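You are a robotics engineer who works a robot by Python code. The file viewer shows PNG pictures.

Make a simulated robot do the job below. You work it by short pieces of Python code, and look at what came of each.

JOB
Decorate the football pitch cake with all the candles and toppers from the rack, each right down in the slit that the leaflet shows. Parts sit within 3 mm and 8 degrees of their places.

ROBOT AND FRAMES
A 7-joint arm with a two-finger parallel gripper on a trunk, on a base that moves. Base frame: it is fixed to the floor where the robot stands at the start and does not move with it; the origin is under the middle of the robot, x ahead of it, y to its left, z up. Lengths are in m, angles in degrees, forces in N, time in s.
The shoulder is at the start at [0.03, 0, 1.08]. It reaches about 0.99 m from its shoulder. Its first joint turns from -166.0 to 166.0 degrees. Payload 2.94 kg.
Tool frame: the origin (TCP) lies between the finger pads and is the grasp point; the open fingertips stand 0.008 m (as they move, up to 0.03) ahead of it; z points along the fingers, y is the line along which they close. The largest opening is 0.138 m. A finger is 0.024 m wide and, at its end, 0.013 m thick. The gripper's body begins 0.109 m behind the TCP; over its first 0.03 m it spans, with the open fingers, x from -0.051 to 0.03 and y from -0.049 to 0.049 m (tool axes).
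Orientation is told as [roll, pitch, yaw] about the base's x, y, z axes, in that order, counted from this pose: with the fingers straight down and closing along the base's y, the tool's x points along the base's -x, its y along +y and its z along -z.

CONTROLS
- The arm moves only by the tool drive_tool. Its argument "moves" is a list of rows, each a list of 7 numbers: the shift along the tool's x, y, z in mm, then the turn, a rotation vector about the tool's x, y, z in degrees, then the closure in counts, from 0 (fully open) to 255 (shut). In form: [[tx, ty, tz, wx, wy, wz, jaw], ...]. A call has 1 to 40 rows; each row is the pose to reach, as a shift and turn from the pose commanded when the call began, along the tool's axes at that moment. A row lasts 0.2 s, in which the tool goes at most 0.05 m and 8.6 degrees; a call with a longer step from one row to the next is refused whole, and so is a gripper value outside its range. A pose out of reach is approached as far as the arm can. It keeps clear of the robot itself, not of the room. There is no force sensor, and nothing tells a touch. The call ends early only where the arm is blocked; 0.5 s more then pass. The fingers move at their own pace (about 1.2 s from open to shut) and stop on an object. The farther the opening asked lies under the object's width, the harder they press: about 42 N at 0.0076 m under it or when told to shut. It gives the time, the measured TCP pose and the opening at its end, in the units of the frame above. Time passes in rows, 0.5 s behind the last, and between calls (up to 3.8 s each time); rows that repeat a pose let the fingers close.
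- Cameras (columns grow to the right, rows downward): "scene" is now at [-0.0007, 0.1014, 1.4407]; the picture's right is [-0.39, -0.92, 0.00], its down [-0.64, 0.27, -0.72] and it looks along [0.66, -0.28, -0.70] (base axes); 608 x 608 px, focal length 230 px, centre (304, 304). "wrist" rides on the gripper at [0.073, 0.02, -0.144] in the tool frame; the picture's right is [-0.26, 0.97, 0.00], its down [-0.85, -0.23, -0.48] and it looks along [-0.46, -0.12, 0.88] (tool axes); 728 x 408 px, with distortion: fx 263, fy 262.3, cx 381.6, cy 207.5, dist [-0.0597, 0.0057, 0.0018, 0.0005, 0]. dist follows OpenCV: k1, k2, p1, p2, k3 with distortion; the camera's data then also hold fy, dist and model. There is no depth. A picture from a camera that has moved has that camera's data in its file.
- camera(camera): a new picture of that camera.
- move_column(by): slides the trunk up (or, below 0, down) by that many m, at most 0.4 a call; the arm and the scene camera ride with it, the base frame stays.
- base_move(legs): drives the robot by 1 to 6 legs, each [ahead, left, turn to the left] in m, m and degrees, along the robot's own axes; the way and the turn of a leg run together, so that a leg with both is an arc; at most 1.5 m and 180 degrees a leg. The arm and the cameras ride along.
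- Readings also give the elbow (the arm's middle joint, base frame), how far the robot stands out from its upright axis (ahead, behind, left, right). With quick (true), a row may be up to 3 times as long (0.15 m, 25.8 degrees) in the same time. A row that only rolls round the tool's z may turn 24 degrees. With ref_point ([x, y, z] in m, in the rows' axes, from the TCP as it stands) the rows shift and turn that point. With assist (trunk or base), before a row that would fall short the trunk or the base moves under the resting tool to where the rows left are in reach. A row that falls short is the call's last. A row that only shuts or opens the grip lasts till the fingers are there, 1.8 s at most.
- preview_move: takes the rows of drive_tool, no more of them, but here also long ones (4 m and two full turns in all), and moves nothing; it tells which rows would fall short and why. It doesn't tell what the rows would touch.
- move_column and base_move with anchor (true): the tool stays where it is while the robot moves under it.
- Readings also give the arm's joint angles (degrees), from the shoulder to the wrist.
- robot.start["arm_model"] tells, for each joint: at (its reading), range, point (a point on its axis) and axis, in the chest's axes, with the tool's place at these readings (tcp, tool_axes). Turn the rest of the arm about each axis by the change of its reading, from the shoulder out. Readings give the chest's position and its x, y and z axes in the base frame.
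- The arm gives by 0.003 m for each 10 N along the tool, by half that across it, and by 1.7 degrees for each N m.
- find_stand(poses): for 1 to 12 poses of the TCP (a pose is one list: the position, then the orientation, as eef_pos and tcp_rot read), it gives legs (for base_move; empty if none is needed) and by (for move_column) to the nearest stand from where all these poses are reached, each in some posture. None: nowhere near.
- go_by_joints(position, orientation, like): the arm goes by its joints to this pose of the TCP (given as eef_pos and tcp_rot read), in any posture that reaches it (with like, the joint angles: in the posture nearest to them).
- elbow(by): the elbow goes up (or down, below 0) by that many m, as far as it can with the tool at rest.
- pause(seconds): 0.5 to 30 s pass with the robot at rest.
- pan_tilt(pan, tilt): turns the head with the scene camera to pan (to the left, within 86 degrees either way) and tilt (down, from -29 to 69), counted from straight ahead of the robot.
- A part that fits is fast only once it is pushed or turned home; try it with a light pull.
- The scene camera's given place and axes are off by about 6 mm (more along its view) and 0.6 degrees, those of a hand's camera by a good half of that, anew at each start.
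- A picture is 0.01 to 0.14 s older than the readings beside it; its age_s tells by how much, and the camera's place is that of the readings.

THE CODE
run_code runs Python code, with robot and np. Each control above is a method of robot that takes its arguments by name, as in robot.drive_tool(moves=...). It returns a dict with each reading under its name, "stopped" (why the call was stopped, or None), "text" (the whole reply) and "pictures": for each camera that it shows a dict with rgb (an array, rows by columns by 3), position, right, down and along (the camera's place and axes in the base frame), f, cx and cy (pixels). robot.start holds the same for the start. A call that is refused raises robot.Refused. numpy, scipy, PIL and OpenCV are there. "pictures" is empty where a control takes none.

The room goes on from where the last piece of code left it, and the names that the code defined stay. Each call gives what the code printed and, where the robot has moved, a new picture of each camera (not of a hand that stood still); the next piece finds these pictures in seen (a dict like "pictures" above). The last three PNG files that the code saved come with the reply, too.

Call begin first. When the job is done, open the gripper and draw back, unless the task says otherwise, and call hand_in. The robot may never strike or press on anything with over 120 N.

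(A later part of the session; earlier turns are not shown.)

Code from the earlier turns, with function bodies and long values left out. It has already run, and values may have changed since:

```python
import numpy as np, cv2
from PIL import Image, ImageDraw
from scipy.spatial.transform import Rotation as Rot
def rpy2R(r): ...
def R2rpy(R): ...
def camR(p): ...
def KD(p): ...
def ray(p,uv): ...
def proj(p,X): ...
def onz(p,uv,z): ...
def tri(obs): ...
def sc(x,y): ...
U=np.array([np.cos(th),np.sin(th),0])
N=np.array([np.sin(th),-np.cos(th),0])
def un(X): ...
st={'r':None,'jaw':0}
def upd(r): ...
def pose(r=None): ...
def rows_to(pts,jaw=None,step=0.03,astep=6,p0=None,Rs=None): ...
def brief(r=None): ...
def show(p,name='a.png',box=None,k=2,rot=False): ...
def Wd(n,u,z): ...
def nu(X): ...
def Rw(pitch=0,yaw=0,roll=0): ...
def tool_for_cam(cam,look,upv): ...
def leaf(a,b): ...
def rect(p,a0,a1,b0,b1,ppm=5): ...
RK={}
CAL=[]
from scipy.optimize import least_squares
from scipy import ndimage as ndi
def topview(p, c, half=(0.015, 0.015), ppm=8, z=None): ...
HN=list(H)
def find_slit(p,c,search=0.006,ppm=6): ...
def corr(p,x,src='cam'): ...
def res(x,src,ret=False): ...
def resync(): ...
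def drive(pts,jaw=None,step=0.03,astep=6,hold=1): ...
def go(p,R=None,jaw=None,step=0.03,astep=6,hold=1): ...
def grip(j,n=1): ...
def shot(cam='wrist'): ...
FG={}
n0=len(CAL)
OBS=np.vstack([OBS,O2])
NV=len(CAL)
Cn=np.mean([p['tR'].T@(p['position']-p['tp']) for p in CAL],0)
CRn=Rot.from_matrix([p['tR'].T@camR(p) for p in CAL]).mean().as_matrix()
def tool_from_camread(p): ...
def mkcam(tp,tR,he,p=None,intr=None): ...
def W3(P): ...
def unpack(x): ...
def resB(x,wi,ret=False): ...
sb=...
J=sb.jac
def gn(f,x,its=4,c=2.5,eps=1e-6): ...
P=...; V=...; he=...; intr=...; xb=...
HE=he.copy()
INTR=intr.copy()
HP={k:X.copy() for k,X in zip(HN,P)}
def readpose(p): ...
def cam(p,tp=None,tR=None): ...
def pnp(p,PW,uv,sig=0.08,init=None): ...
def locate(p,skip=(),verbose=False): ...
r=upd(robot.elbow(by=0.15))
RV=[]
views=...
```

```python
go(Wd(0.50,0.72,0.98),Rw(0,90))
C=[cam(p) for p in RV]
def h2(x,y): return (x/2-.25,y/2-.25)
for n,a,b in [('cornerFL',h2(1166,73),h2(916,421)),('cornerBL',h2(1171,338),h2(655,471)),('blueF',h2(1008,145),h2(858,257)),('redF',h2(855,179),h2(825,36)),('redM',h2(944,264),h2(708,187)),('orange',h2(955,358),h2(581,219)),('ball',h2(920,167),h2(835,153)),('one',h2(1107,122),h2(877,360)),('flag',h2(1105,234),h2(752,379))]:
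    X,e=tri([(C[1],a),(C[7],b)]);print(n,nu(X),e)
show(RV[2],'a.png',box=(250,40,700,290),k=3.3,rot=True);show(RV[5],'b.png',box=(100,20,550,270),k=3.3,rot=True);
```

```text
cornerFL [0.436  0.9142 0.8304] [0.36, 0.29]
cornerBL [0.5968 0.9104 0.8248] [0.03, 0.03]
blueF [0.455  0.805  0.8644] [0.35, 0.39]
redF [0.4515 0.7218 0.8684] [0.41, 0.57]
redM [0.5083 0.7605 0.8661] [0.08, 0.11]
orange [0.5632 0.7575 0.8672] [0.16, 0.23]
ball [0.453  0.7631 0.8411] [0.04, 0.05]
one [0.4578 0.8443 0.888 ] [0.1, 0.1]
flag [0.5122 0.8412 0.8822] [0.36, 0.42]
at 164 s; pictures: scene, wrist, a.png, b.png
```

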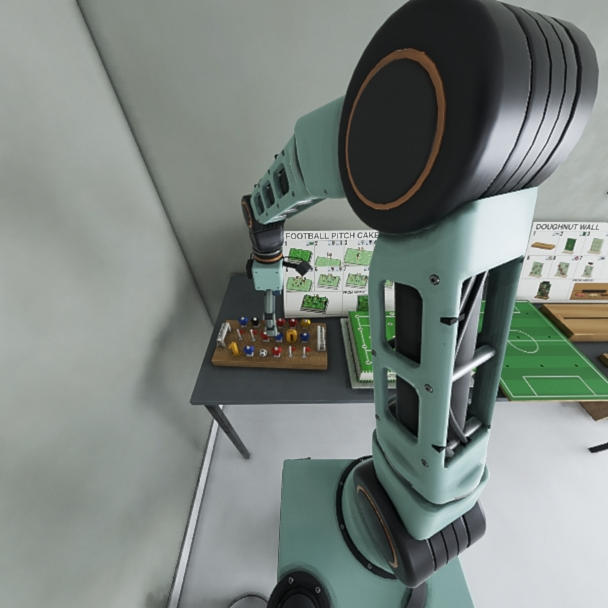

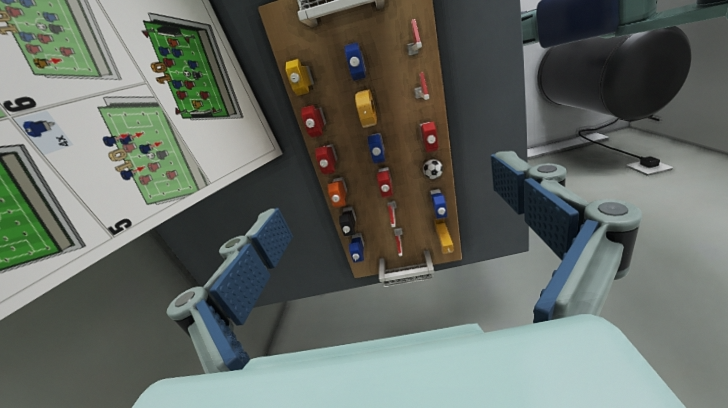

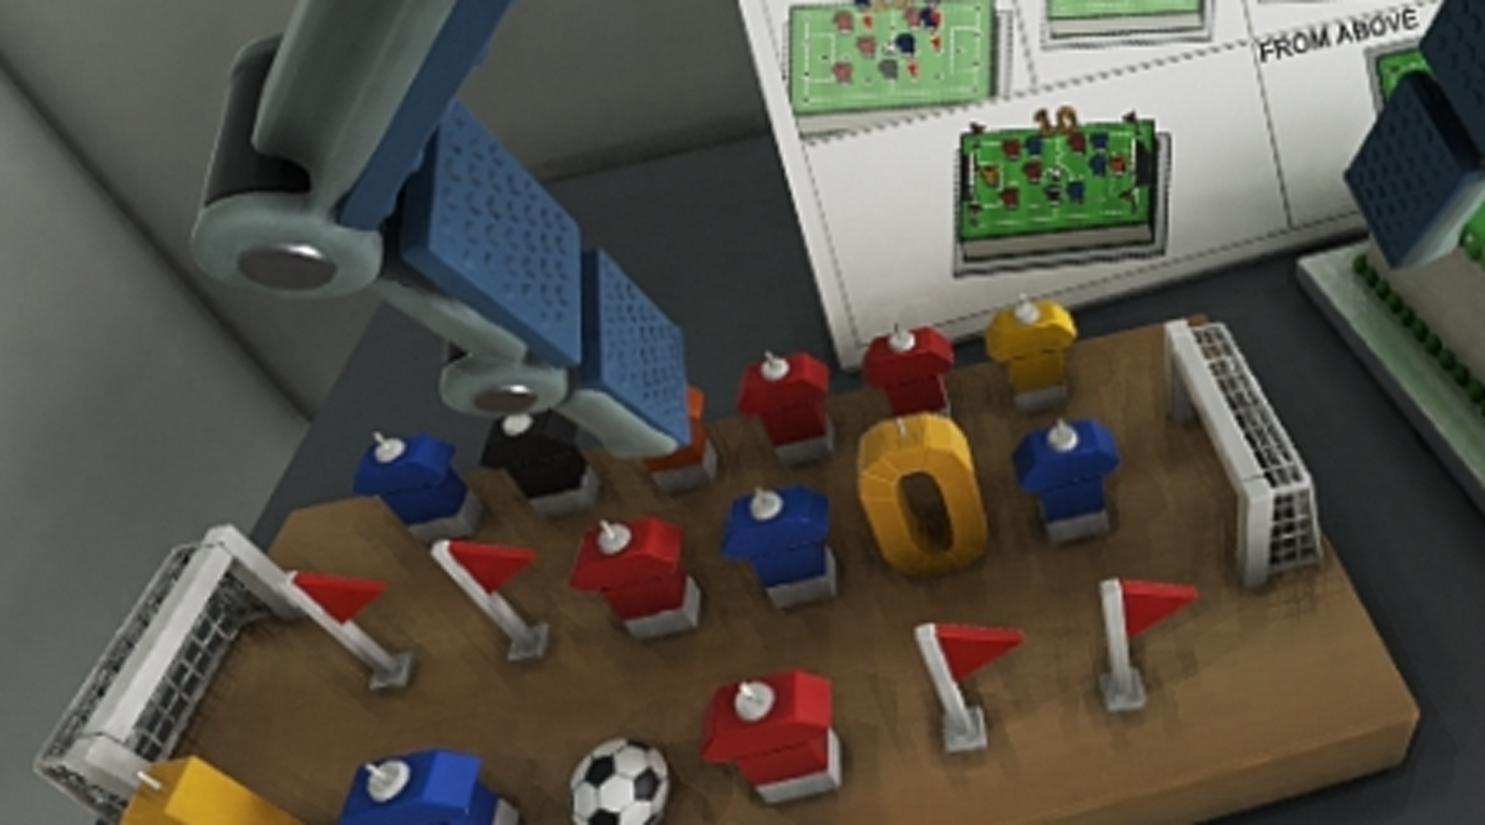

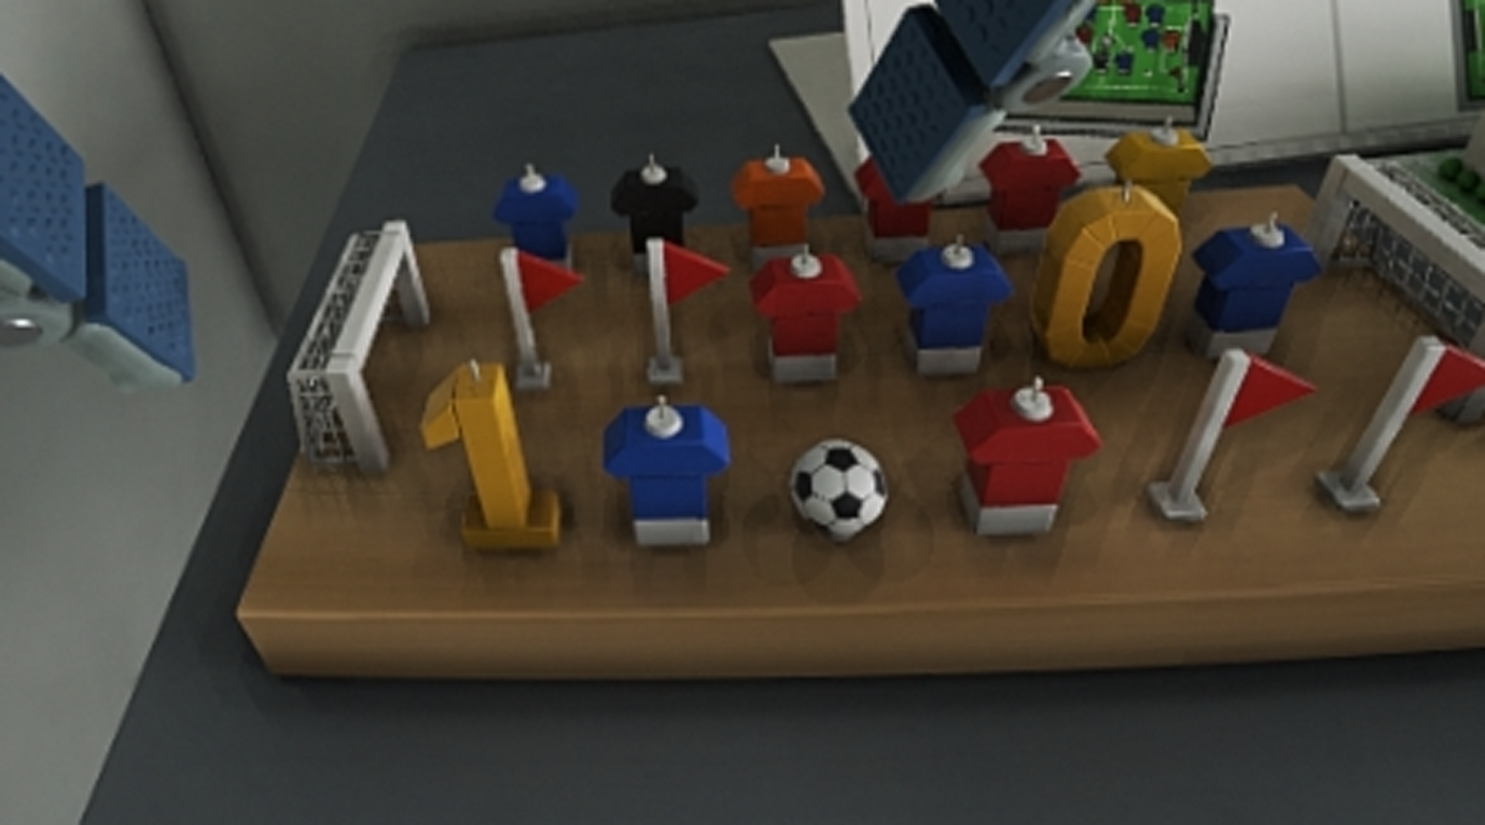

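```python
RV.append(locate(shot()))
for k in RK: RV.append(locate(RK[k]))
print(nu(onz(C[1],h2(603,202),0.828)),nu(onz(C[1],h2(672,434),0.828)),nu(onz(C[1],h2(1166,73),0.828)),nu(onz(C[1],h2(1171,338),0.828)))
open('h5.py','w').write('''
def rackW(rk,L):
    """rk=(n,u,z,yaw,halfn,halfu,thick); L local (dn,du,dz) -> world"""
    L=np.atleast_2d(np.array(L,float));c,s=np.cos(rk[3]),np.sin(rk[3])
    return W3(np.c_[rk[0]+c*L[:,0]-s*L[:,1],rk[1]+s*L[:,0]+c*L[:,1],rk[2]+L[:,2]])
def rackL(rk,X):
    P=nu(X)-rk[:3];c,s=np.cos(rk[3]),np.sin(rk[3])
    return np.stack([c*P[...,0]+s*P[...,1],-s*P[...,0]+c*P[...,1],P[...,2]],-1)
def edge_pts(rk,E):
    # E rows: side(0..3), t(-1..1), bottom flag
    E=np.atleast_2d(E);sd=E[:,0].astype(int);t=E[:,1];L=np.zeros((len(E),3))
    sg=np.where(sd%2==0,1,-1);isn=sd<2
    L[:,0]=np.where(isn,sg*rk[4],t*rk[4]);L[:,1]=np.where(isn,t*rk[5],sg*rk[5]);L[:,2]=-E[:,2]*rk[6]
    return rackW(rk,L)
def samp(img,uv):
    return ndi.map_coordinates(img,[uv[...,1],uv[...,0]],order=1,mode='nearest')
def find_edges(c,rk,rng=4):
    im=c['rgb'].astype(float);ch=im[...,0]-im[...,2];lum=im.mean(2);cl=rackL(rk,c['position']);out=[]
    for sd in range(4):
        sg=1 if sd%2==0 else -1
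        if sg*cl[0 if sd<2 else 1]>rk[4 if sd<2 else 5]+0.0: continue
        ts=np.linspace(-.96,.96,50 if sd<2 else 24)
        E=np.c_[np.full(len(ts),sd),ts,np.zeros(len(ts))]
        X=edge_pts(rk,E);ok=((X-c['position'])@c['along'])>0.1
        a=proj(c,X);b=proj(c,edge_pts(rk,E+[0,0.01,0]));ctr=proj(c,X*0.98+0.02*rackW(rk,[0,0,0]))
        for e,a1,b1,c1,o in zip(E,a,b,ctr,ok):
            if not(o and 8<a1[0]<720 and 8<a1[1]<400): continue
            t=(b1-a1)/np.linalg.norm(b1-a1);nn=np.array([-t[1],t[0]]);nn*=np.sign(nn@(a1-c1))
            s=np.arange(-rng-3,rng+3.01,0.25);G=a1+s[:,None,None]*nn+np.arange(-2,2.1,1)[None,:,None]*t
            pc=samp(ch,G).mean(1);pr=samp(im[...,0],G).mean(1);pl=samp(lum,G).mean(1)
            i_,o_=pc[:6].mean(),pc[-6:].mean()
            if not(25<i_<95 and -22<o_<6 and pl.max()<135 and 25<pl[-6:].mean()<100): continue
            g=samp(im[...,1],G).mean(1)
            if not(0.6<g[:6].mean()/pr[:6].mean()<0.88): continue
            mid=(i_+o_)/2;k=np.nonzero((pc[:-1]>=mid)&(pc[1:]<mid))[0]
            if len(k)!=1: continue
            k=k[0];s0=s[k]+0.25*(pc[k]-mid)/(pc[k]-pc[k+1])
            if abs(s0)>rng: continue
            out.append([*e,*(a1+s0*nn),*nn])
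    return np.array(out).reshape(-1,7)
def find_collar(c,X,rng=4):
    uv=proj(c,X)
    if not(12<uv[0]<716 and 12<uv[1]<396): return None
    d=X-c['position'];dep=d@c['along']
    if dep<0.1 or -d[2]/np.linalg.norm(d)<0.75: return None
    r=0.0045*263/dep;im=c['rgb'].astype(float);g=im.min(2)
    x0,y0=int(uv[0])-16,int(uv[1])-16
    if x0<0 or y0<0: return None
    g=g[y0:y0+33,x0:x0+33];yy,xx=np.mgrid[y0:y0+g.shape[0],x0:x0+g.shape[1]];q=uv.copy()
    for it in range(5):
        rr=np.hypot(xx-q[0],yy-q[1]);m=rr<r+2;hi=np.percentile(g[rr<r],80)
        if hi<110: return None
        w=np.clip((g-0.35*hi)/(0.3*hi),0,1)*m
        q=np.array([(w*xx).sum(),(w*yy).sum()])/w.sum()
    ar=w.sum()/(np.pi*r*r)
    if np.linalg.norm(q-uv)>rng or not 0.5<ar<1.35 or (g[(rr>r+2)&(rr<r+3.5)]>0.55*hi).mean()>0.03: return None
    return q
''')
exec(open('h5.py').read())
RACK={'f':['one','blue','ball','red','flag','flag'],'m':['flag','flag','red','blue','zero','blue'],'b':['blue','black','orange','red','red','yellow']}
rk=np.array([0.5075,0.7395,0.828,np.radians(-2.4),0.079,0.173,0.025])
def slotL(row,i,dz=0): return np.array([{'f':-1,'m':0,'b':1}[row]*0.0555,(2.5-i)*0.0415,dz])
SH=[(r_,i) for r_ in 'fmb' for i in range(6) if RACK[r_][i] in('red','blue','black','orange','yellow')]
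COL=np.array([slotL(r_,i,0.039) for r_,i in SH])
def detect_all(rng):
    D=[]
    for p in RV:
        c=cam(p);e=find_edges(c,rk,rng);cs=[]
        for j,L in enumerate(COL):
            q=find_collar(c,rackW(rk,L)[0],rng)
            if q is not None: cs.append([j,*q])
        D.append((e,np.array(cs).reshape(-1,3)))
    print([(len(a),len(b)) for a,b in D]);return D
def resR(x,ret=False):
    r_=np.r_[x[:6],0.025];CL=np.c_[x[7:7+2*len(SH)].reshape(-1,2),np.full(len(SH),x[6])];V=x[7+2*len(SH):].reshape(-1,6);out=[];dd=[]
    for p,(e,cs),v in zip(RV,D,V):
        c=cam(p,p['ep']+v[:3],Rot.from_rotvec(v[3:]).as_matrix()@p['eR'])
        a=((proj(c,edge_pts(r_,e[:,:3]))-e[:,3:5])*e[:,5:]).sum(1) if len(e) else np.zeros(0)
        b=(proj(c,rackW(r_,CL[cs[:,0].astype(int)]))-cs[:,1:]).ravel() if len(cs) else np.zeros(0)
        out+=[a/0.4,b/0.2,v[:3]/p['sd'],v[3:]/np.radians(0.03 if p['nlm']>8 else 0.06)];dd.append((a,b))
    return dd if ret else np.concatenate(out)
for rng in (5,3):
    D=detect_all(rng)
    xr=np.r_[rk[:6],COL[0,2],COL[:,:2].ravel(),np.zeros(6*len(RV))]
    xr,sd=gn(resR,xr,3)
    rk=np.r_[xr[:6],0.025];COL=np.c_[xr[7:7+2*len(SH)].reshape(-1,2),np.full(len(SH),xr[6])]
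    print(rk,np.degrees(rk[3]),xr[6],sd[:7]*1000)
print([(np.round(np.sqrt(np.mean(a**2)),2) if len(a) else 0,np.round(np.sqrt(np.mean(b**2)),2) if len(b) else 0) for a,b in resR(xr,True)])
for s_,L in zip(SH,COL): print(s_,L*1000)
print(np.round(xr[7+2*len(SH):].reshape(-1,6)[:,:3]*1000,2))
```

```text
[0.4194 0.5722 0.828 ] [0.5796 0.5663 0.828 ] [0.4359 0.9154 0.828 ] [0.5957 0.9084 0.828 ]
[(66, 8), (94, 9), (26, 2), (77, 10), (92, 9), (37, 0), (68, 10), (52, 8), (35, 2), (71, 11), (24, 1), (31, 1), (94, 9), (78, 11)]
[ 0.5074  0.7395  0.8291 -0.0452  0.08    0.1719  0.025 ] -2.5921553983211068 0.040076409414349395 [0.0832 0.0813 0.2183 0.2838 0.0696 0.1319 0.1368]
[(63, 8), (95, 9), (26, 1), (79, 10), (104, 9), (30, 0), (86, 10), (57, 8), (36, 2), (81, 11), (23, 1), (30, 1), (96, 9), (82, 11)]
[ 0.5074  0.7396  0.8291 -0.0454  0.08    0.1719  0.025 ] -2.6020156276277246 0.04002648121973136 [0.0824 0.0808 0.2163 0.2814 0.0683 0.1317 0.1336]
[(np.float64(0.35), np.float64(0.1)), (np.float64(0.25), np.float64(0.09)), (np.float64(0.53), np.float64(0.07)), (np.float64(0.54), np.float64(0.1)), (np.float64(0.34), np.float64(0.13)), (np.float64(0.17), 0), (np.float64(0.44), np.float64(0.09)), (np.float64(0.21), np.float64(0.07)), (np.float64(0.1), np.float64(0.07)), (np.float64(0.25), np.float64(0.11)), (np.float64(0.14), np.float64(0.08)), (np.float64(0.89), np.float64(0.14)), (np.float64(0.21), np.float64(0.14)), (np.float64(0.37), np.float64(0.14))]
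('f', 1) [-54.9552  61.2898  40.0265]
('f', 3) [-55.0035 -20.6865  40.0265]
('m', 2) [-0.0523 20.2958 40.0265]
('m', 3) [ -0.1024 -20.6043  40.0265]
('m', 5) [  -0.0927 -102.7003   40.0265]
('b', 0) [ 55.0353 102.3063  40.0265]
('b', 1) [54.9563 61.2978 40.0265]
('b', 2) [55.028  20.1846 40.0265]
('b', 3) [ 54.8737 -20.7008  40.0265]
('b', 4) [ 54.9261 -61.8158  40.0265]
('b', 5) [  55.0093 -102.8295   40.0265]
[[ 0.    0.01 -0.11]
 [ 0.05  0.01  0.06]
 [ 0.01 -0.01  0.08]
 [-0.05 -0.03 -0.07]
 [ 0.09  0.02  0.09]
 [ 0.27  0.11 -0.49]
 [-0.11 -0.1   0.59]
 [-0.23 -0.39  0.12]
 [-0.29 -0.57  0.01]
 [-0.25 -0.19 -0.1 ]
 [ 0.01  0.07 -0.02]
 [ 0.88 -0.49 -0.19]
 [ 0.43  0.04  0.32]
 [-0.1  -0.02 -0.01]]
at 164 s; pictures: none, as the robot has not moved
```

```python
for p,v in zip(RV,xr[7+2*len(SH):].reshape(-1,6)):
    p['ep']=p['ep']+v[:3];p['eR']=Rot.from_rotvec(v[3:]).as_matrix()@p['eR']
def slotL(row,i,dz=0): return np.array([{'f':-1,'m':0,'b':1}[row]*0.055,(2.5-i)*0.041-0.00025,dz])
COL=np.array([slotL(r_,i,0.040) for r_,i in SH])
def plane(c,O,A,B,ra,rb,ppm=6,grid=10):
    # image with columns along A (ra range, mm), rows from top rb[1] to rb[0] along B
    a,b=np.meshgrid(np.arange(ra[0],ra[1],1/ppm),np.arange(rb[1],rb[0],-1/ppm))
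    X=O+a.reshape(-1,1)*A/1000+b.reshape(-1,1)*B/1000
    uv=proj(c,X).reshape(*a.shape,2).astype(np.float32)
    im=cv2.remap(c['rgb'],uv[...,0],uv[...,1],cv2.INTER_CUBIC)
    if grid:
        ov=im.copy()
        for v in range(int(np.ceil(ra[0]/grid))*grid,int(ra[1])+1,grid):
            x=int(round((v-ra[0])*ppm));cv2.line(ov,(x,0),(x,im.shape[0]),(0,255,255) if v else (255,0,255),1);cv2.putText(im,str(v),(x+2,12),0,0.4,(255,255,0));cv2.putText(ov,str(v),(x+2,12),0,0.4,(255,255,0))
        for v in range(int(np.ceil(rb[0]/grid))*grid,int(rb[1])+1,grid):
            y=int(round((rb[1]-v)*ppm));cv2.line(ov,(0,y),(im.shape[1],y),(0,255,255) if v else (255,0,255),1);cv2.putText(im,str(v),(2,y-2),0,0.4,(255,255,0));cv2.putText(ov,str(v),(2,y-2),0,0.4,(255,255,0))
        im=cv2.addWeighted(im,.6,ov,.4,0)
    return im
Z=np.array([0,0,1.]);RN=rackW(rk,[1,0,0])[0]-rackW(rk,[0,0,0])[0];RU=rackW(rk,[0,1,0])[0]-rackW(rk,[0,0,0])[0]
def part(c,row,i,dn,**k): return plane(c,rackW(rk,slotL(row,i)+[dn/1000,0,0])[0],-RU,Z,(-22,22),(-6,72),**k)
c5=cam(RV[5]);c2=cam(RV[2])
top=np.hstack([part(c5,'f',0,-6),part(c5,'f',1,-6),part(c5,'f',2,0),part(c5,'m',1,-2),part(c2,'m',4,-6)])
c=cam(RV[6]);c7=cam(RV[7])
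bot=np.hstack([plane(c7,rackW(rk,[0,0.146,0])[0],-RN,Z,(-55,55),(-6,72)),plane(cam(RV[0]),rackW(rk,[0,-0.153,0])[0],RN,Z,(-55,55),(-6,72))])
Image.fromarray(np.vstack([top,bot])).save('a.png')
# fingers in tool frame
def toolcam(p): return mkcam(np.zeros(3),np.eye(3),HE,p,INTR)
ims=[]
for j in (150,200,235):
    p=FG[j];ims.append(plane(toolcam(p),np.array([0,-p['open']/2,0]),np.array([1.,0,0]),np.array([0,0,-1.]),(-30,30),(-45,40),ppm=7))
Image.fromarray(np.hstack(ims)).save('b.png')
ims=[plane(cam(RV[12]),rackW(rk,[0,0.15,0.052])[0],-RU,RN,(-30,30),(-50,50),ppm=6),plane(cam(RV[8]),rackW(rk,[0,0.15,0.052])[0],-RU,RN,(-30,30),(-50,50),ppm=6),plane(cam(RV[0]),rackW(rk,[0,-0.15,0.052])[0],-RU,RN,(-30,30),(-50,50),ppm=6),plane(cam(RV[6]),rackW(rk,[0,-0.15,0.052])[0],-RU,RN,(-30,30),(-50,50),ppm=6)]
Image.fromarray(np.hstack(ims)).save('c.png')
```

```text
at 164 s; pictures: a.png, b.png, c.png
```

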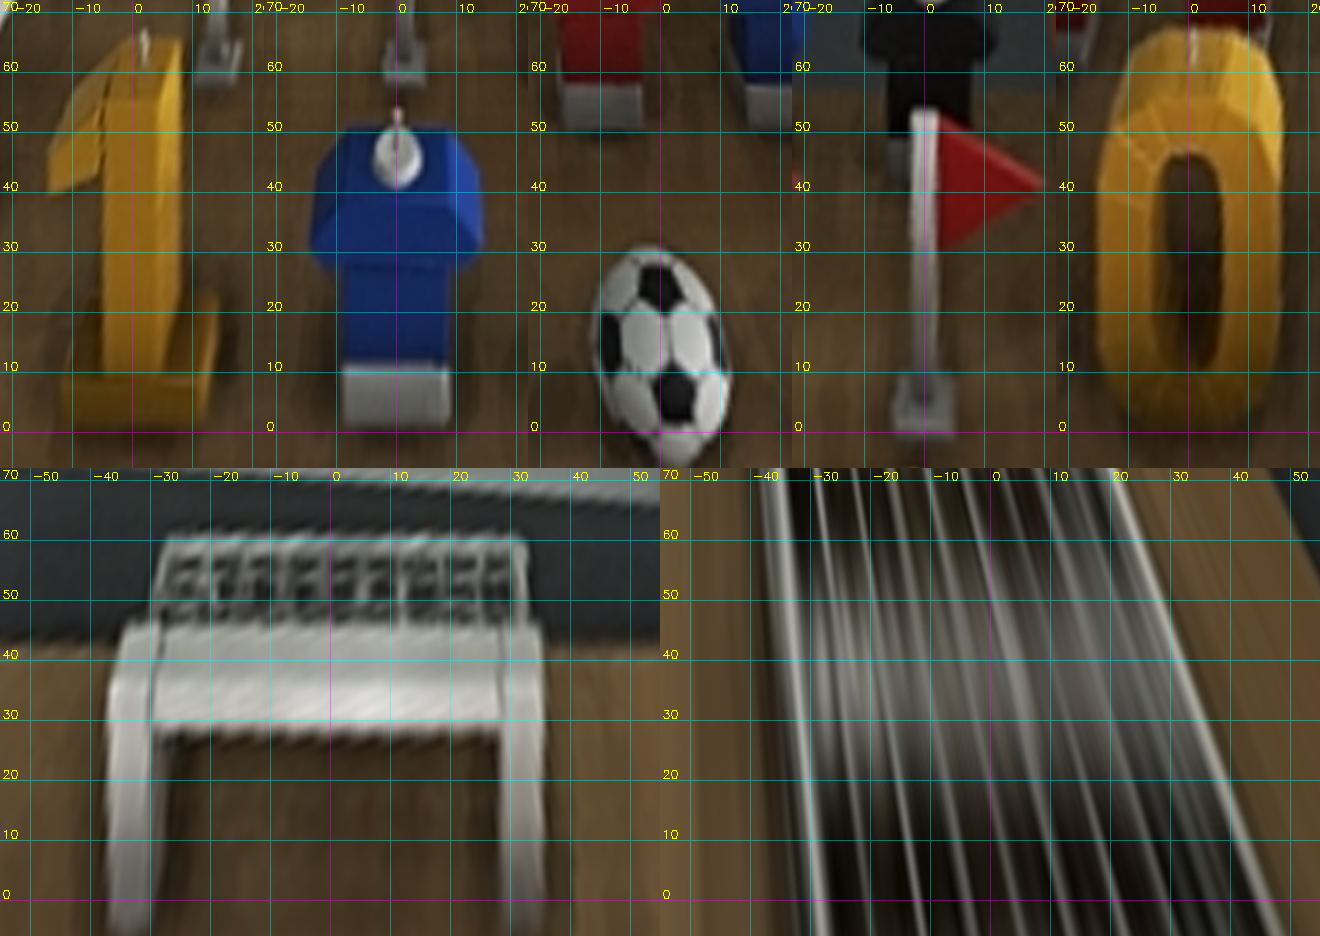

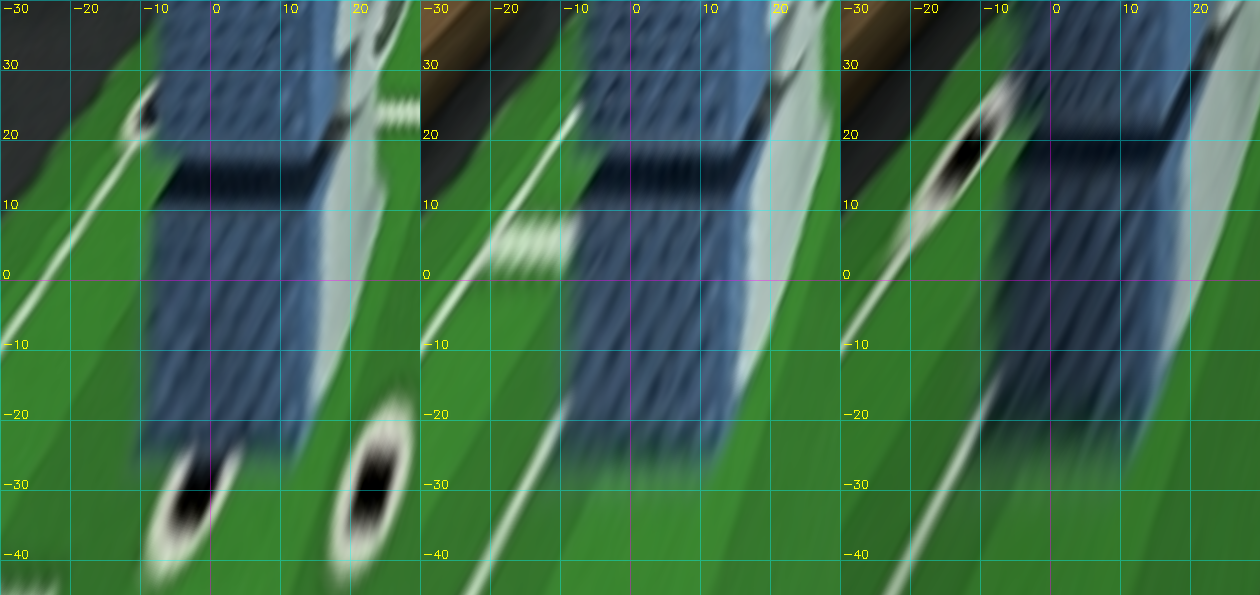

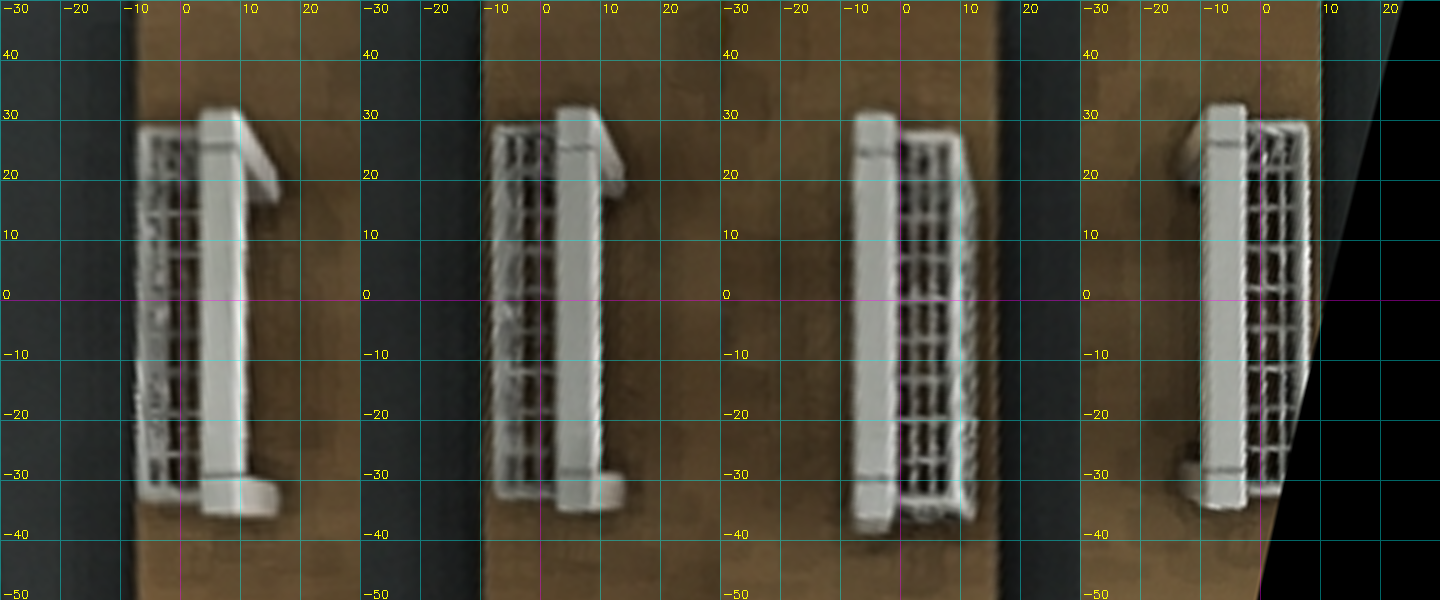

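```python
ims=[]
for j in (200,235):
    p=FG[j];ims.append(plane(toolcam(p),np.array([0.012,0,0]),np.array([0,1.,0]),np.array([0,0,-1.]),(-60,60),(-45,85),ppm=6))
Image.fromarray(np.hstack(ims)).save('a.png')
p=FG[255];Image.fromarray(plane(toolcam(p),np.array([0.011,0,0]),np.array([0,1.,0]),np.array([0,0,-1.]),(-40,40),(-45,60),ppm=9)).save('b.png')
```

```text
at 164 s; pictures: a.png, b.png
```

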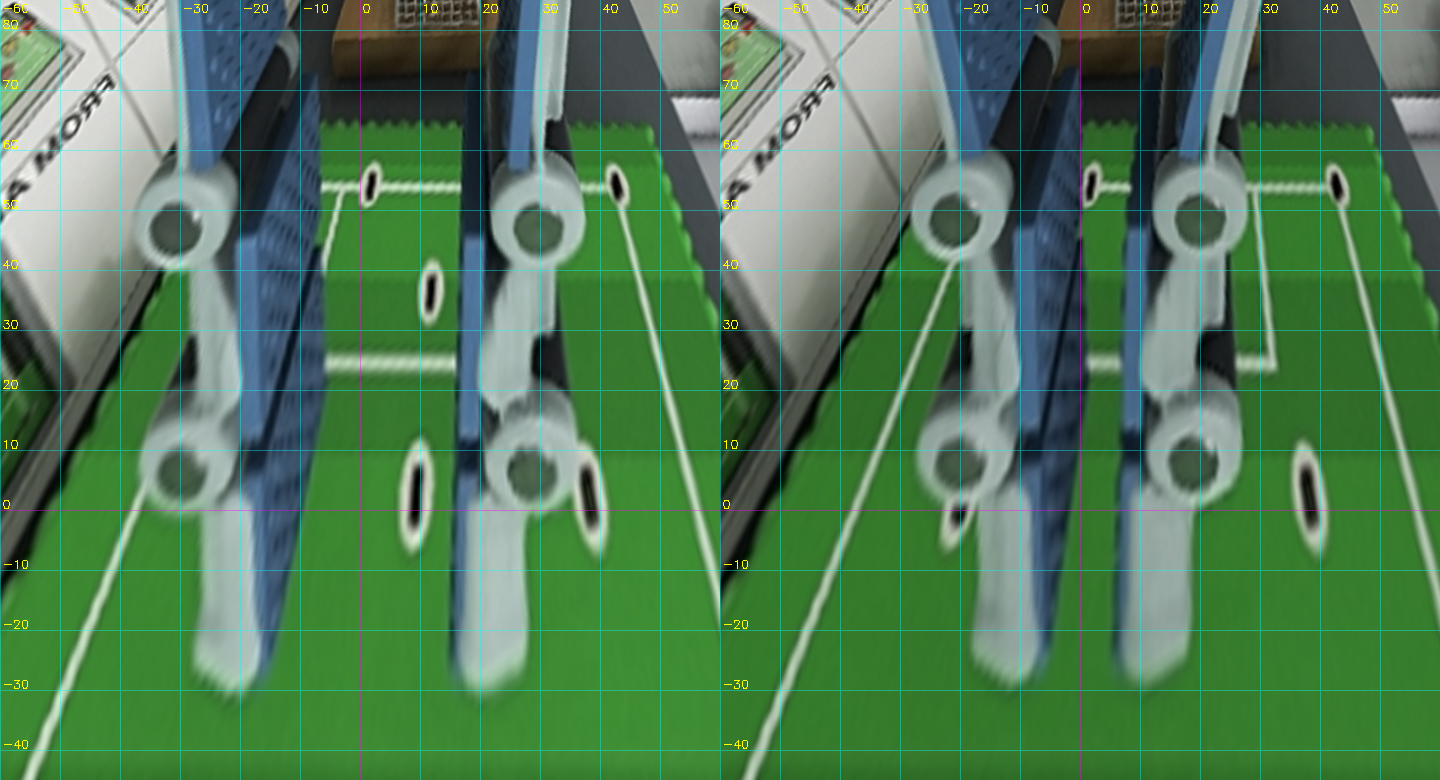

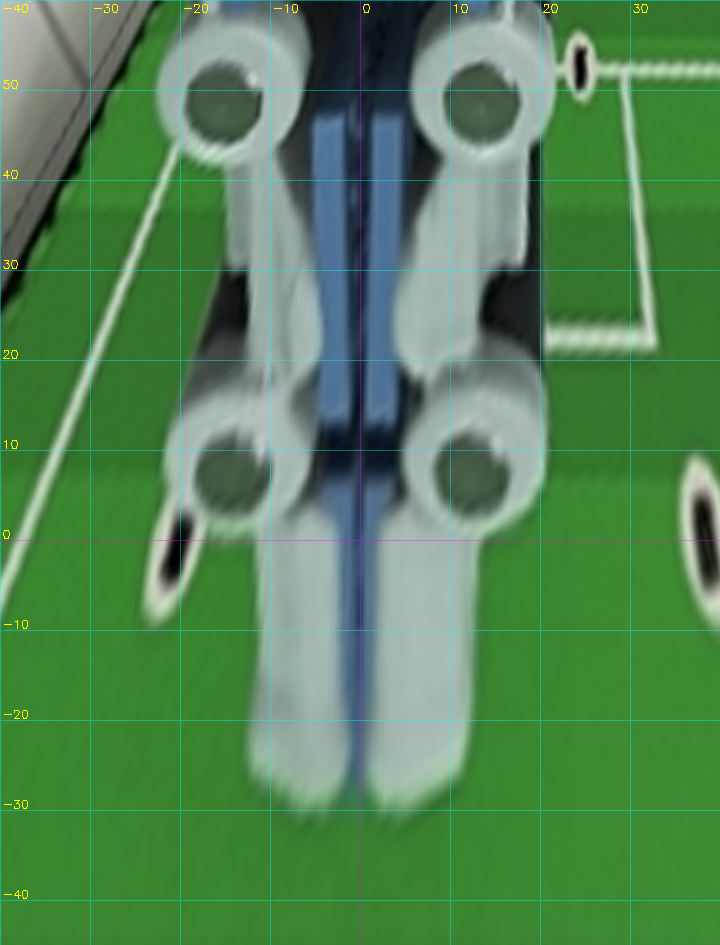

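```python
open('h6.py','w').write('''
GONE=set();FILLED=set();RSLIT={}
def locate(p,verbose=False,use='both'):
    p.pop('ep',None);tp0,tR0=readpose(p);v=np.zeros(6)
    for rnd in range(2):
        c=cam(p,tp0+v[:3],Rot.from_rotvec(v[3:]).as_matrix()@tR0);PW=[];uv=[];sg=[];nm=[]
        if use in('both','cake'):
            for k in HN:
                if k in FILLED or (Wd(*HP[k])-c['position'])@c['along']<0.08: continue
                f=find_slit(c,HP[k])
                if f is not None and np.linalg.norm(f[0]-proj(c,Wd(*HP[k])))<(4,1.2)[rnd]: PW.append(Wd(*HP[k]));uv.append(f[0]);sg.append(0.08);nm.append(k)
        e=np.zeros((0,7));ns=len(PW)
        if use in('both','rack'):
            e=find_edges(c,rk,(4,2)[rnd])
            for s_,L in zip(SH,COL):
                if s_ in GONE: continue
                X=rackW(rk,L)[0];q=find_collar(c,X,(4,1.5)[rnd])
                if q is not None: PW.append(X);uv.append(q);sg.append(0.15);nm.append(s_)
            for s_,L in RSLIT.items():
                X=rackW(rk,L)[0];q=find_rslit(c,L)
                if q is not None and np.linalg.norm(q-proj(c,X))<(4,1.5)[rnd]: PW.append(X);uv.append(q);sg.append(0.2);nm.append(s_)
        PW=np.array(PW).reshape(-1,3);uv=np.array(uv).reshape(-1,2);sg=np.array(sg).reshape(-1,1);EW=edge_pts(rk,e[:,:3]) if len(e) else None
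        def f(v,ret=False):
            c=cam(p,tp0+v[:3],Rot.from_rotvec(v[3:]).as_matrix()@tR0)
            a=(proj(c,PW)-uv) if len(PW) else np.zeros((0,2))
            b=((proj(c,EW)-e[:,3:5])*e[:,5:]).sum(1) if len(e) else np.zeros(0)
            if ret: return a,b
            return np.r_[(a/sg).ravel(),b/0.6,v[:3]/0.0006,v[3:]/np.radians(0.06)]
        v,sd=gn(f,v,3,c=2.0)
    p['ep']=tp0+v[:3];p['eR']=Rot.from_rotvec(v[3:]).as_matrix()@tR0;p['sd']=sd[:3];p['nlm']=len(PW)
    a,b=f(v,True);p['err']=dict(zip(nm,np.round(a,2).tolist()))
    p['info']=f"slits {ns} rackpts {len(PW)-ns} edge {len(e)} med {np.median(np.abs(a)) if len(a) else 0:.2f}/{np.median(np.abs(b)) if len(b) else 0:.2f} sd {np.round(sd[:3]*1000,2)} vs read {np.round(nu(v[:3])*1000,1)}"
    if verbose: print(p['info'])
    return p
BIAS=Wd(-0.0005,0.0015,-0.0005)
def goto(p,R=None,**k): return go(np.array(p)-BIAS,R,**k)
def servo(tp,tR,tol=0.0003,ztol=0.0006,n=5,use='both',verbose=True,fixz=True):
    for it in range(n+1):
        p=locate(shot(),use=use);d=tp-p['ep'];w=Rot.from_matrix(tR@p['eR'].T).as_rotvec()
        if verbose: print(' servo',np.round(nu(d)*1000,2),np.round(np.degrees(nu(w)),2),p['info'] if it==0 else '')
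        if (np.linalg.norm(d[:2])<tol and (abs(d[2])<ztol or not fixz) and np.linalg.norm(w)<np.radians(0.3)) or it==n: break
        if np.linalg.norm(d)>0.012: raise RuntimeError('far off')
        if not fixz: d[2]=0
        go(st['cp']+d,Rot.from_rotvec(w*(np.linalg.norm(w)>np.radians(0.15))).as_matrix()@st['cR'],hold=2)
    return p
def jawfor(w): return float(np.clip(255-(w-0.0001)/0.00053,0,255))
YC=-0.0004
RYAW=np.degrees(rk[3]);CYAW=0.255
def mark(p,Xs,box=(290,100,490,300),k=4,col=(255,0,255)):
    c=cam(p);im=show(p,None,box=box,k=k)
    for X in Xs:
        q=(proj(c,np.array(X))+0.5-box[:2])*k-0.5
        cv2.drawMarker(im,(int(round(q[0])),int(round(q[1]))),col,cv2.MARKER_CROSS,9,1)
    return im
def save(name,*ims): Image.fromarray(np.hstack(ims)).save(name)
''')
exec(open('h6.py').read())
R=Rw(0,90+RYAW);S0=rackW(rk,slotL('f',0))[0]
tgt=S0+Z*(0.022+0.030)-R@[0,YC,0]
goto(tgt+Z*0.085,R,jaw=jawfor(0.026),hold=2)
goto(tgt+Z*0.050,R,hold=2)
p=servo(tgt+Z*0.05,R);brief()
save('a.png',mark(p,[S0,S0+Z*0.055,p['ep']+p['eR']@[0,YC,0.03]]))
```

```text
servo [-1.44  0.96 -0.87] [ 0.05 -0.23 -0.23] slits 0 rackpts 7 edge 35 med 0.06/0.11 sd [0.11 0.09 0.16] vs read [ 0.7  0.9 -0.8]
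 servo [ 0.62  0.31 -0.27] [0.01 0.28 0.3 ] 
 servo [ 0.26  0.45 -0.39] [-0.04 -0.23  0.27] 
 servo [-0.71  0.42 -0.4 ] [-0.03 -0.18 -0.26] 
 servo [-0.74 -1.74  0.8 ] [ 0.01  0.26 -0.2 ] 
 servo [-0.21 -0.04 -0.81] [ 0.01 -0.19  0.26] 
169.7 [0.9518, 0.1253, 0.9327] [0.2, 0.0, 33.0] 0.0264 [-36.4, 25.9, 7.5, 101.4, -3.9, 53.0, -41.8]
at 170 s; pictures: scene, wrist, a.png
```

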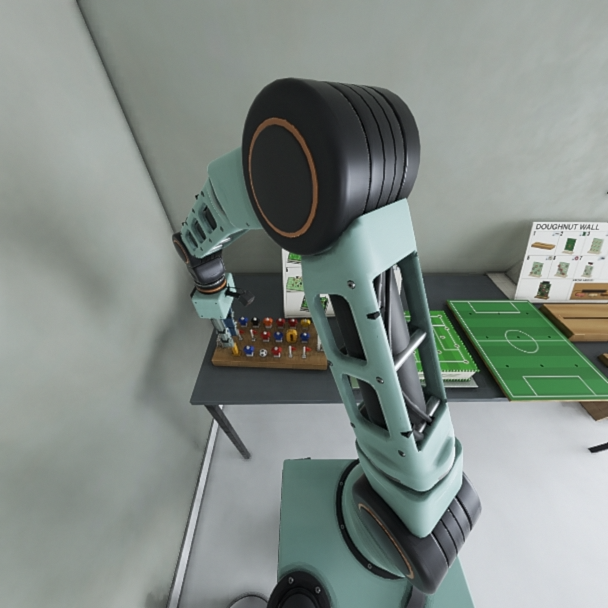

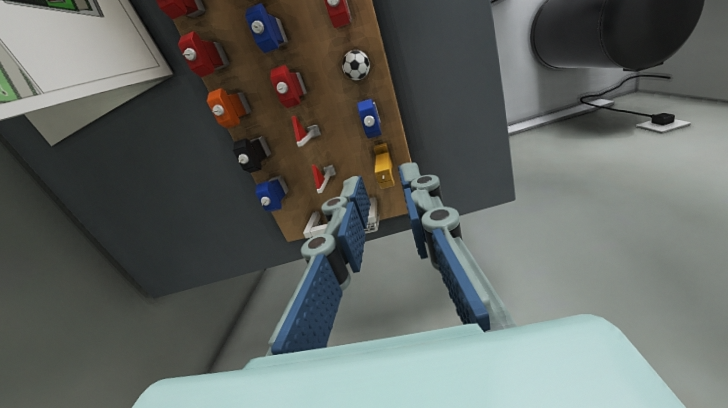

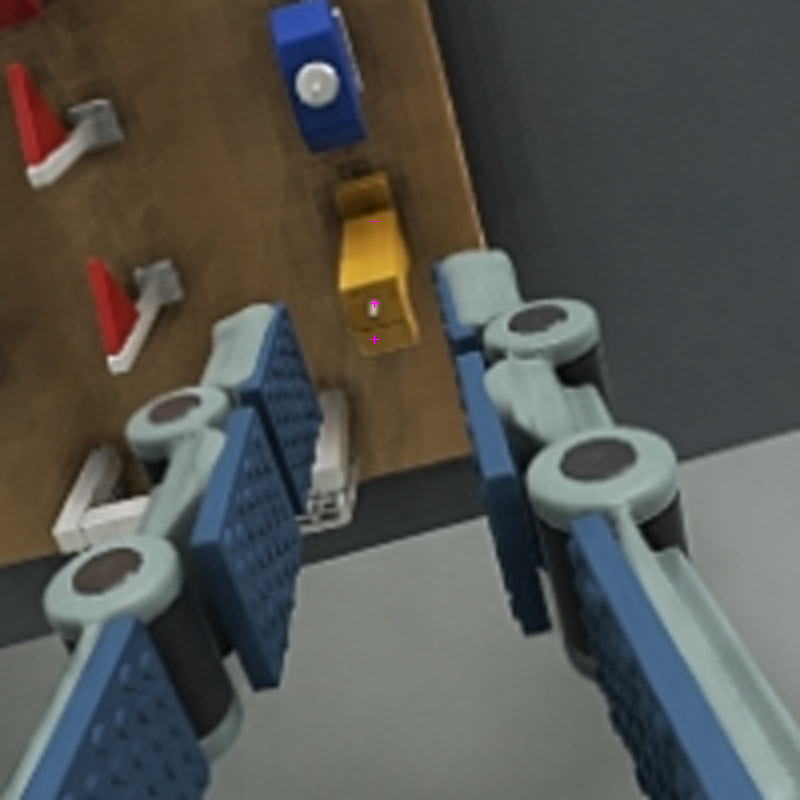

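```python
base=st['cp'].copy();p0=locate(shot())
for ax,nm in ((N,'n'),(U,'u')):
    for s_ in (0,0.5,1,1.5,2,1.5,1,0.5,0,-0.5,0):
        go(base+ax*s_/1000,hold=2);p=locate(shot())
        print(nm,s_,np.round(nu(p['ep']-p0['ep'])*1000,2),np.round(nu(Rot.from_matrix(p['eR']@p0['eR'].T).as_rotvec(degrees=True)),2),p['q'])
```

```text
n 0 [-0.01  0.08 -0.16] [ 0.01  0.01 -0.  ] [-36.4, 25.9, 7.5, 101.4, -3.9, 53.0, -41.7]
n 0.5 [-0.06 -0.   -1.08] [ 0.03  0.03 -0.  ] [-36.4, 26.0, 7.5, 101.5, -4.0, 52.9, -41.7]
n 1 [-0.05  0.01 -1.06] [0.04 0.03 0.01] [-36.4, 26.0, 7.5, 101.5, -4.0, 52.9, -41.7]
n 1.5 [ 1.08  0.02 -1.01] [ 0.04  0.04 -0.01] [-36.4, 26.1, 7.5, 101.3, -4.0, 53.0, -41.8]
n 2 [ 1.01  0.03 -1.01] [ 0.03  0.04 -0.01] [-36.4, 26.1, 7.5, 101.3, -4.0, 52.9, -41.8]
n 1.5 [ 1.02  0.03 -0.99] [ 0.04  0.04 -0.01] [-36.4, 26.1, 7.5, 101.3, -4.0, 52.9, -41.8]
n 1 [-0.08  0.12 -0.08] [ 0.02  0.02 -0.01] [-36.4, 25.9, 7.5, 101.4, -3.9, 53.0, -41.7]
n 0.5 [-0.1   0.06 -1.11] [ 0.01  0.05 -0.02] [-36.4, 26.0, 7.5, 101.5, -4.0, 52.9, -41.7]
n 0 [-1.33  0.08 -1.02] [-0.    0.02 -0.01] [-36.5, 25.9, 7.6, 101.7, -4.0, 52.8, -41.6]
n -0.5 [-1.18  0.08 -0.96] [-0.    0.03 -0.01] [-36.5, 25.9, 7.6, 101.7, -4.0, 52.8, -41.6]
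n 0 [-1.2   0.06 -1.  ] [ 0.    0.02 -0.01] [-36.5, 25.9, 7.6, 101.7, -4.0, 52.8, -41.6]
u 0 [-1.2   0.04 -0.98] [ 0.    0.03 -0.  ] [-36.5, 25.9, 7.6, 101.7, -4.0, 52.8, -41.6]
u 0.5 [-1.21  0.06 -0.99] [ 0.    0.03 -0.01] [-36.5, 25.9, 7.6, 101.7, -4.0, 52.8, -41.6]
u 1 [-1.17  1.07 -0.97] [0.03 0.04 0.  ] [-36.6, 26.0, 7.6, 101.5, -4.0, 52.9, -41.5]
u 1.5 [-1.15  2.13 -0.96] [ 0.    0.06 -0.03] [-36.7, 26.1, 7.6, 101.4, -4.0, 52.9, -41.4]
u 2 [-1.15  2.02 -1.06] [ 0.01  0.06 -0.03] [-36.7, 26.1, 7.6, 101.4, -4.0, 52.9, -41.4]
u 1.5 [-1.23  2.01 -2.04] [ 0.    0.04 -0.01] [-36.7, 26.2, 7.6, 101.4, -4.0, 52.8, -41.4]
u 1 [-1.2   2.02 -1.09] [ 0.01  0.03 -0.03] [-36.7, 26.1, 7.6, 101.4, -4.0, 52.9, -41.4]
u 0.5 [-1.18  1.   -1.15] [-0.    0.02 -0.01] [-36.6, 26.0, 7.6, 101.5, -4.0, 52.9, -41.5]
u 0 [-1.27 -0.11 -0.94] [ 0.04  0.03 -0.01] [-36.5, 25.9, 7.6, 101.7, -4.0, 52.8, -41.6]
u -0.5 [-1.21  0.01 -0.86] [ 0.03  0.03 -0.01] [-36.5, 25.9, 7.6, 101.7, -4.0, 52.8, -41.6]
u 0 [-1.21 -0.02 -0.85] [ 0.04  0.03 -0.01] [-36.5, 25.9, 7.6, 101.7, -4.0, 52.8, -41.6]
at 185 s; pictures: scene, wrist
```

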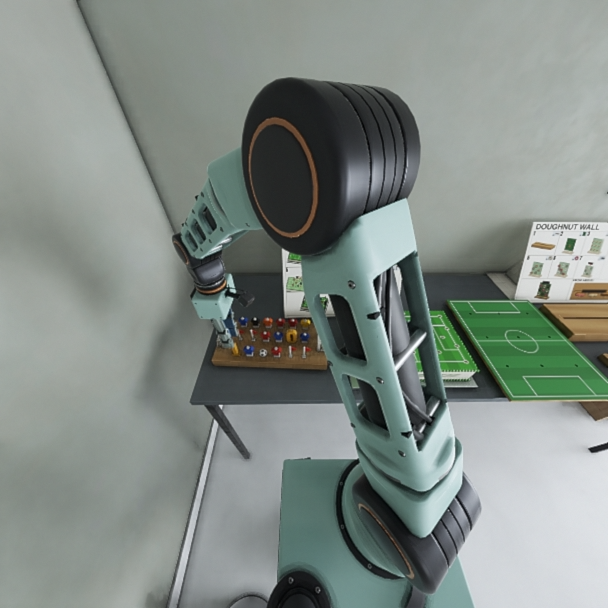

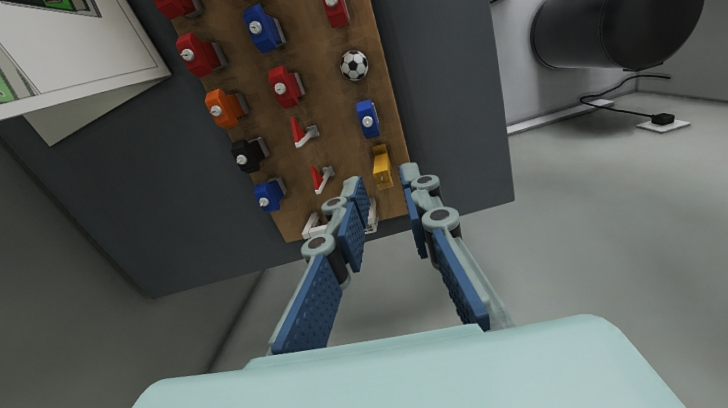

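```python
open('h7.py','w').write('''
def servo(tp,tR,tol=0.0006,ztol=0.0011,n=4,use='both',verbose=True,fixz=True):
    for it in range(n+1):
        p=locate(shot(),use=use);d=nu(tp(p) if callable(tp) else tp)-nu(p['ep']);w=Rot.from_matrix(tR@p['eR'].T).as_rotvec()
        if verbose: print(' servo',np.round(d*1000,2),np.round(np.degrees(nu(w)),2),p['info'] if it==0 else '')
        bad=np.abs(d)>[tol,tol,ztol if fixz else 1];wbad=np.abs(nu(w)).max()>np.radians(0.5)
        if (not bad.any() and not wbad) or it==n: break
        if np.linalg.norm(d)>0.012: raise RuntimeError('far off')
        go(st['cp']+Wd(*(d*bad*(0.9 if it==0 else 0.7))),Rot.from_rotvec(w*wbad*0.7).as_matrix()@st['cR'],hold=2)
    p['d']=d
    return p
def down(dz,step=0.008,hold=2): return go(st['cp']-Z*dz,step=step,hold=hold)
''')
exec(open('h7.py').read())
p=servo(tgt+Z*0.05,R)
down(0.05)
pA=servo(tgt,R);brief()
save('a.png',mark(pA,[S0,S0+Z*0.055]))
```

```text
servo [ 1.   -0.02  0.04] [-0.03 -0.21  0.27] slits 0 rackpts 7 edge 36 med 0.10/0.12 sd [0.11 0.09 0.16] vs read [ 0.9 -0.2 -0.7]
 servo [-0.11 -0.05  0.13] [ 0.   -0.23  0.25] 
 servo [-0.62  0.87  0.64] [-0.03 -0.24  0.3 ] slits 0 rackpts 5 edge 34 med 0.09/0.11 sd [0.08 0.06 0.14] vs read [ 1.  -0.1 -1.1]
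 servo [ 0.29 -1.26  0.5 ] [-0.02 -0.19  0.28] 
 servo [ 0.27 -0.28  0.73] [ 0.   -0.2   0.33] 
189.1 [0.9507, 0.1274, 0.8811] [0.2, 0.0, 33.0] 0.0261 [-36.7, 30.6, 7.3, 103.8, -5.0, 46.1, -40.9]
at 189 s; pictures: scene, wrist, a.png
```

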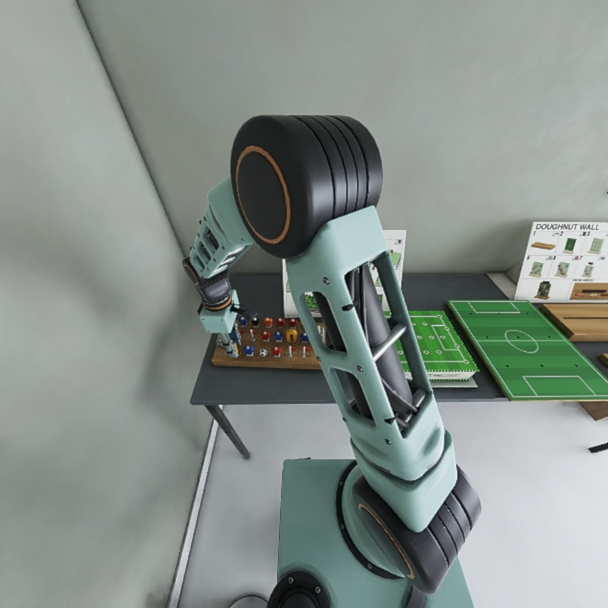

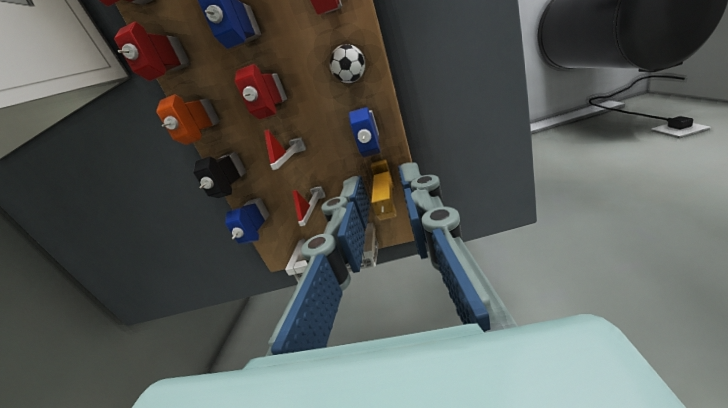

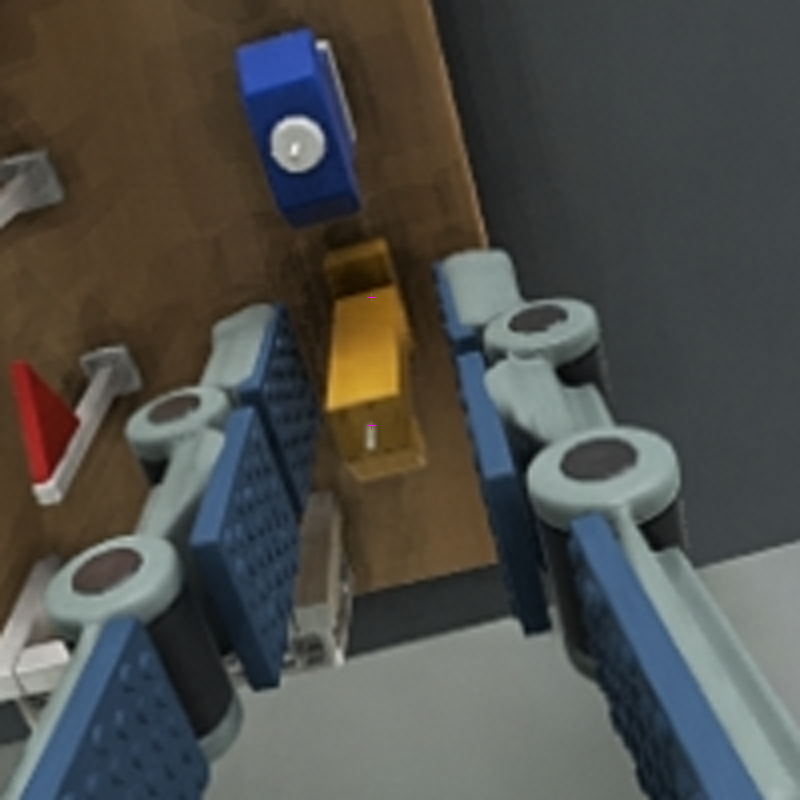

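```python
def mark(p,Xs,box=(320,120,450,270),k=5,col=(0,255,255)):
    c=cam(p);im=show(p,None,box=box,k=k).copy()
    for X in Xs:
        q=(proj(c,np.array(X))+0.5-np.array(box[:2]))*k-0.5
        cv2.circle(im,(int(round(q[0])),int(round(q[1]))),3,col,-1)
    return im
r=grip(jawfor(0.014));r=grip(jawfor(0.007),2);print(r['opening'])
pB=locate(shot(),True);print(nu(pB['ep']-pA['ep'])*1000)
SL=pB['eR'].T@(S0-pB['ep']);print('slot in tool',SL*1000)
down(-0.025,step=0.005);pC=locate(shot(),True);print(st['r']['opening'])
def held(p,L): return p['ep']+p['eR']@L
save('a.png',mark(pB,[S0,S0+Z*0.055]),mark(pC,[held(pC,SL),held(pC,SL-[0,0,0.055]),S0]))
```

```text
0.0119
slits 0 rackpts 4 edge 34 med 0.04/0.08 sd [0.08 0.06 0.15] vs read [ 0.3  0.1 -0.6]
[ 0.0439  0.0065 -0.0485]
slot in tool [ 0.2525 -0.8042 51.2231]
slits 0 rackpts 7 edge 37 med 0.08/0.09 sd [0.09 0.07 0.14] vs read [ 0.5  0.8 -0.2]
0.0119
at 192 s; pictures: scene, wrist, a.png
```

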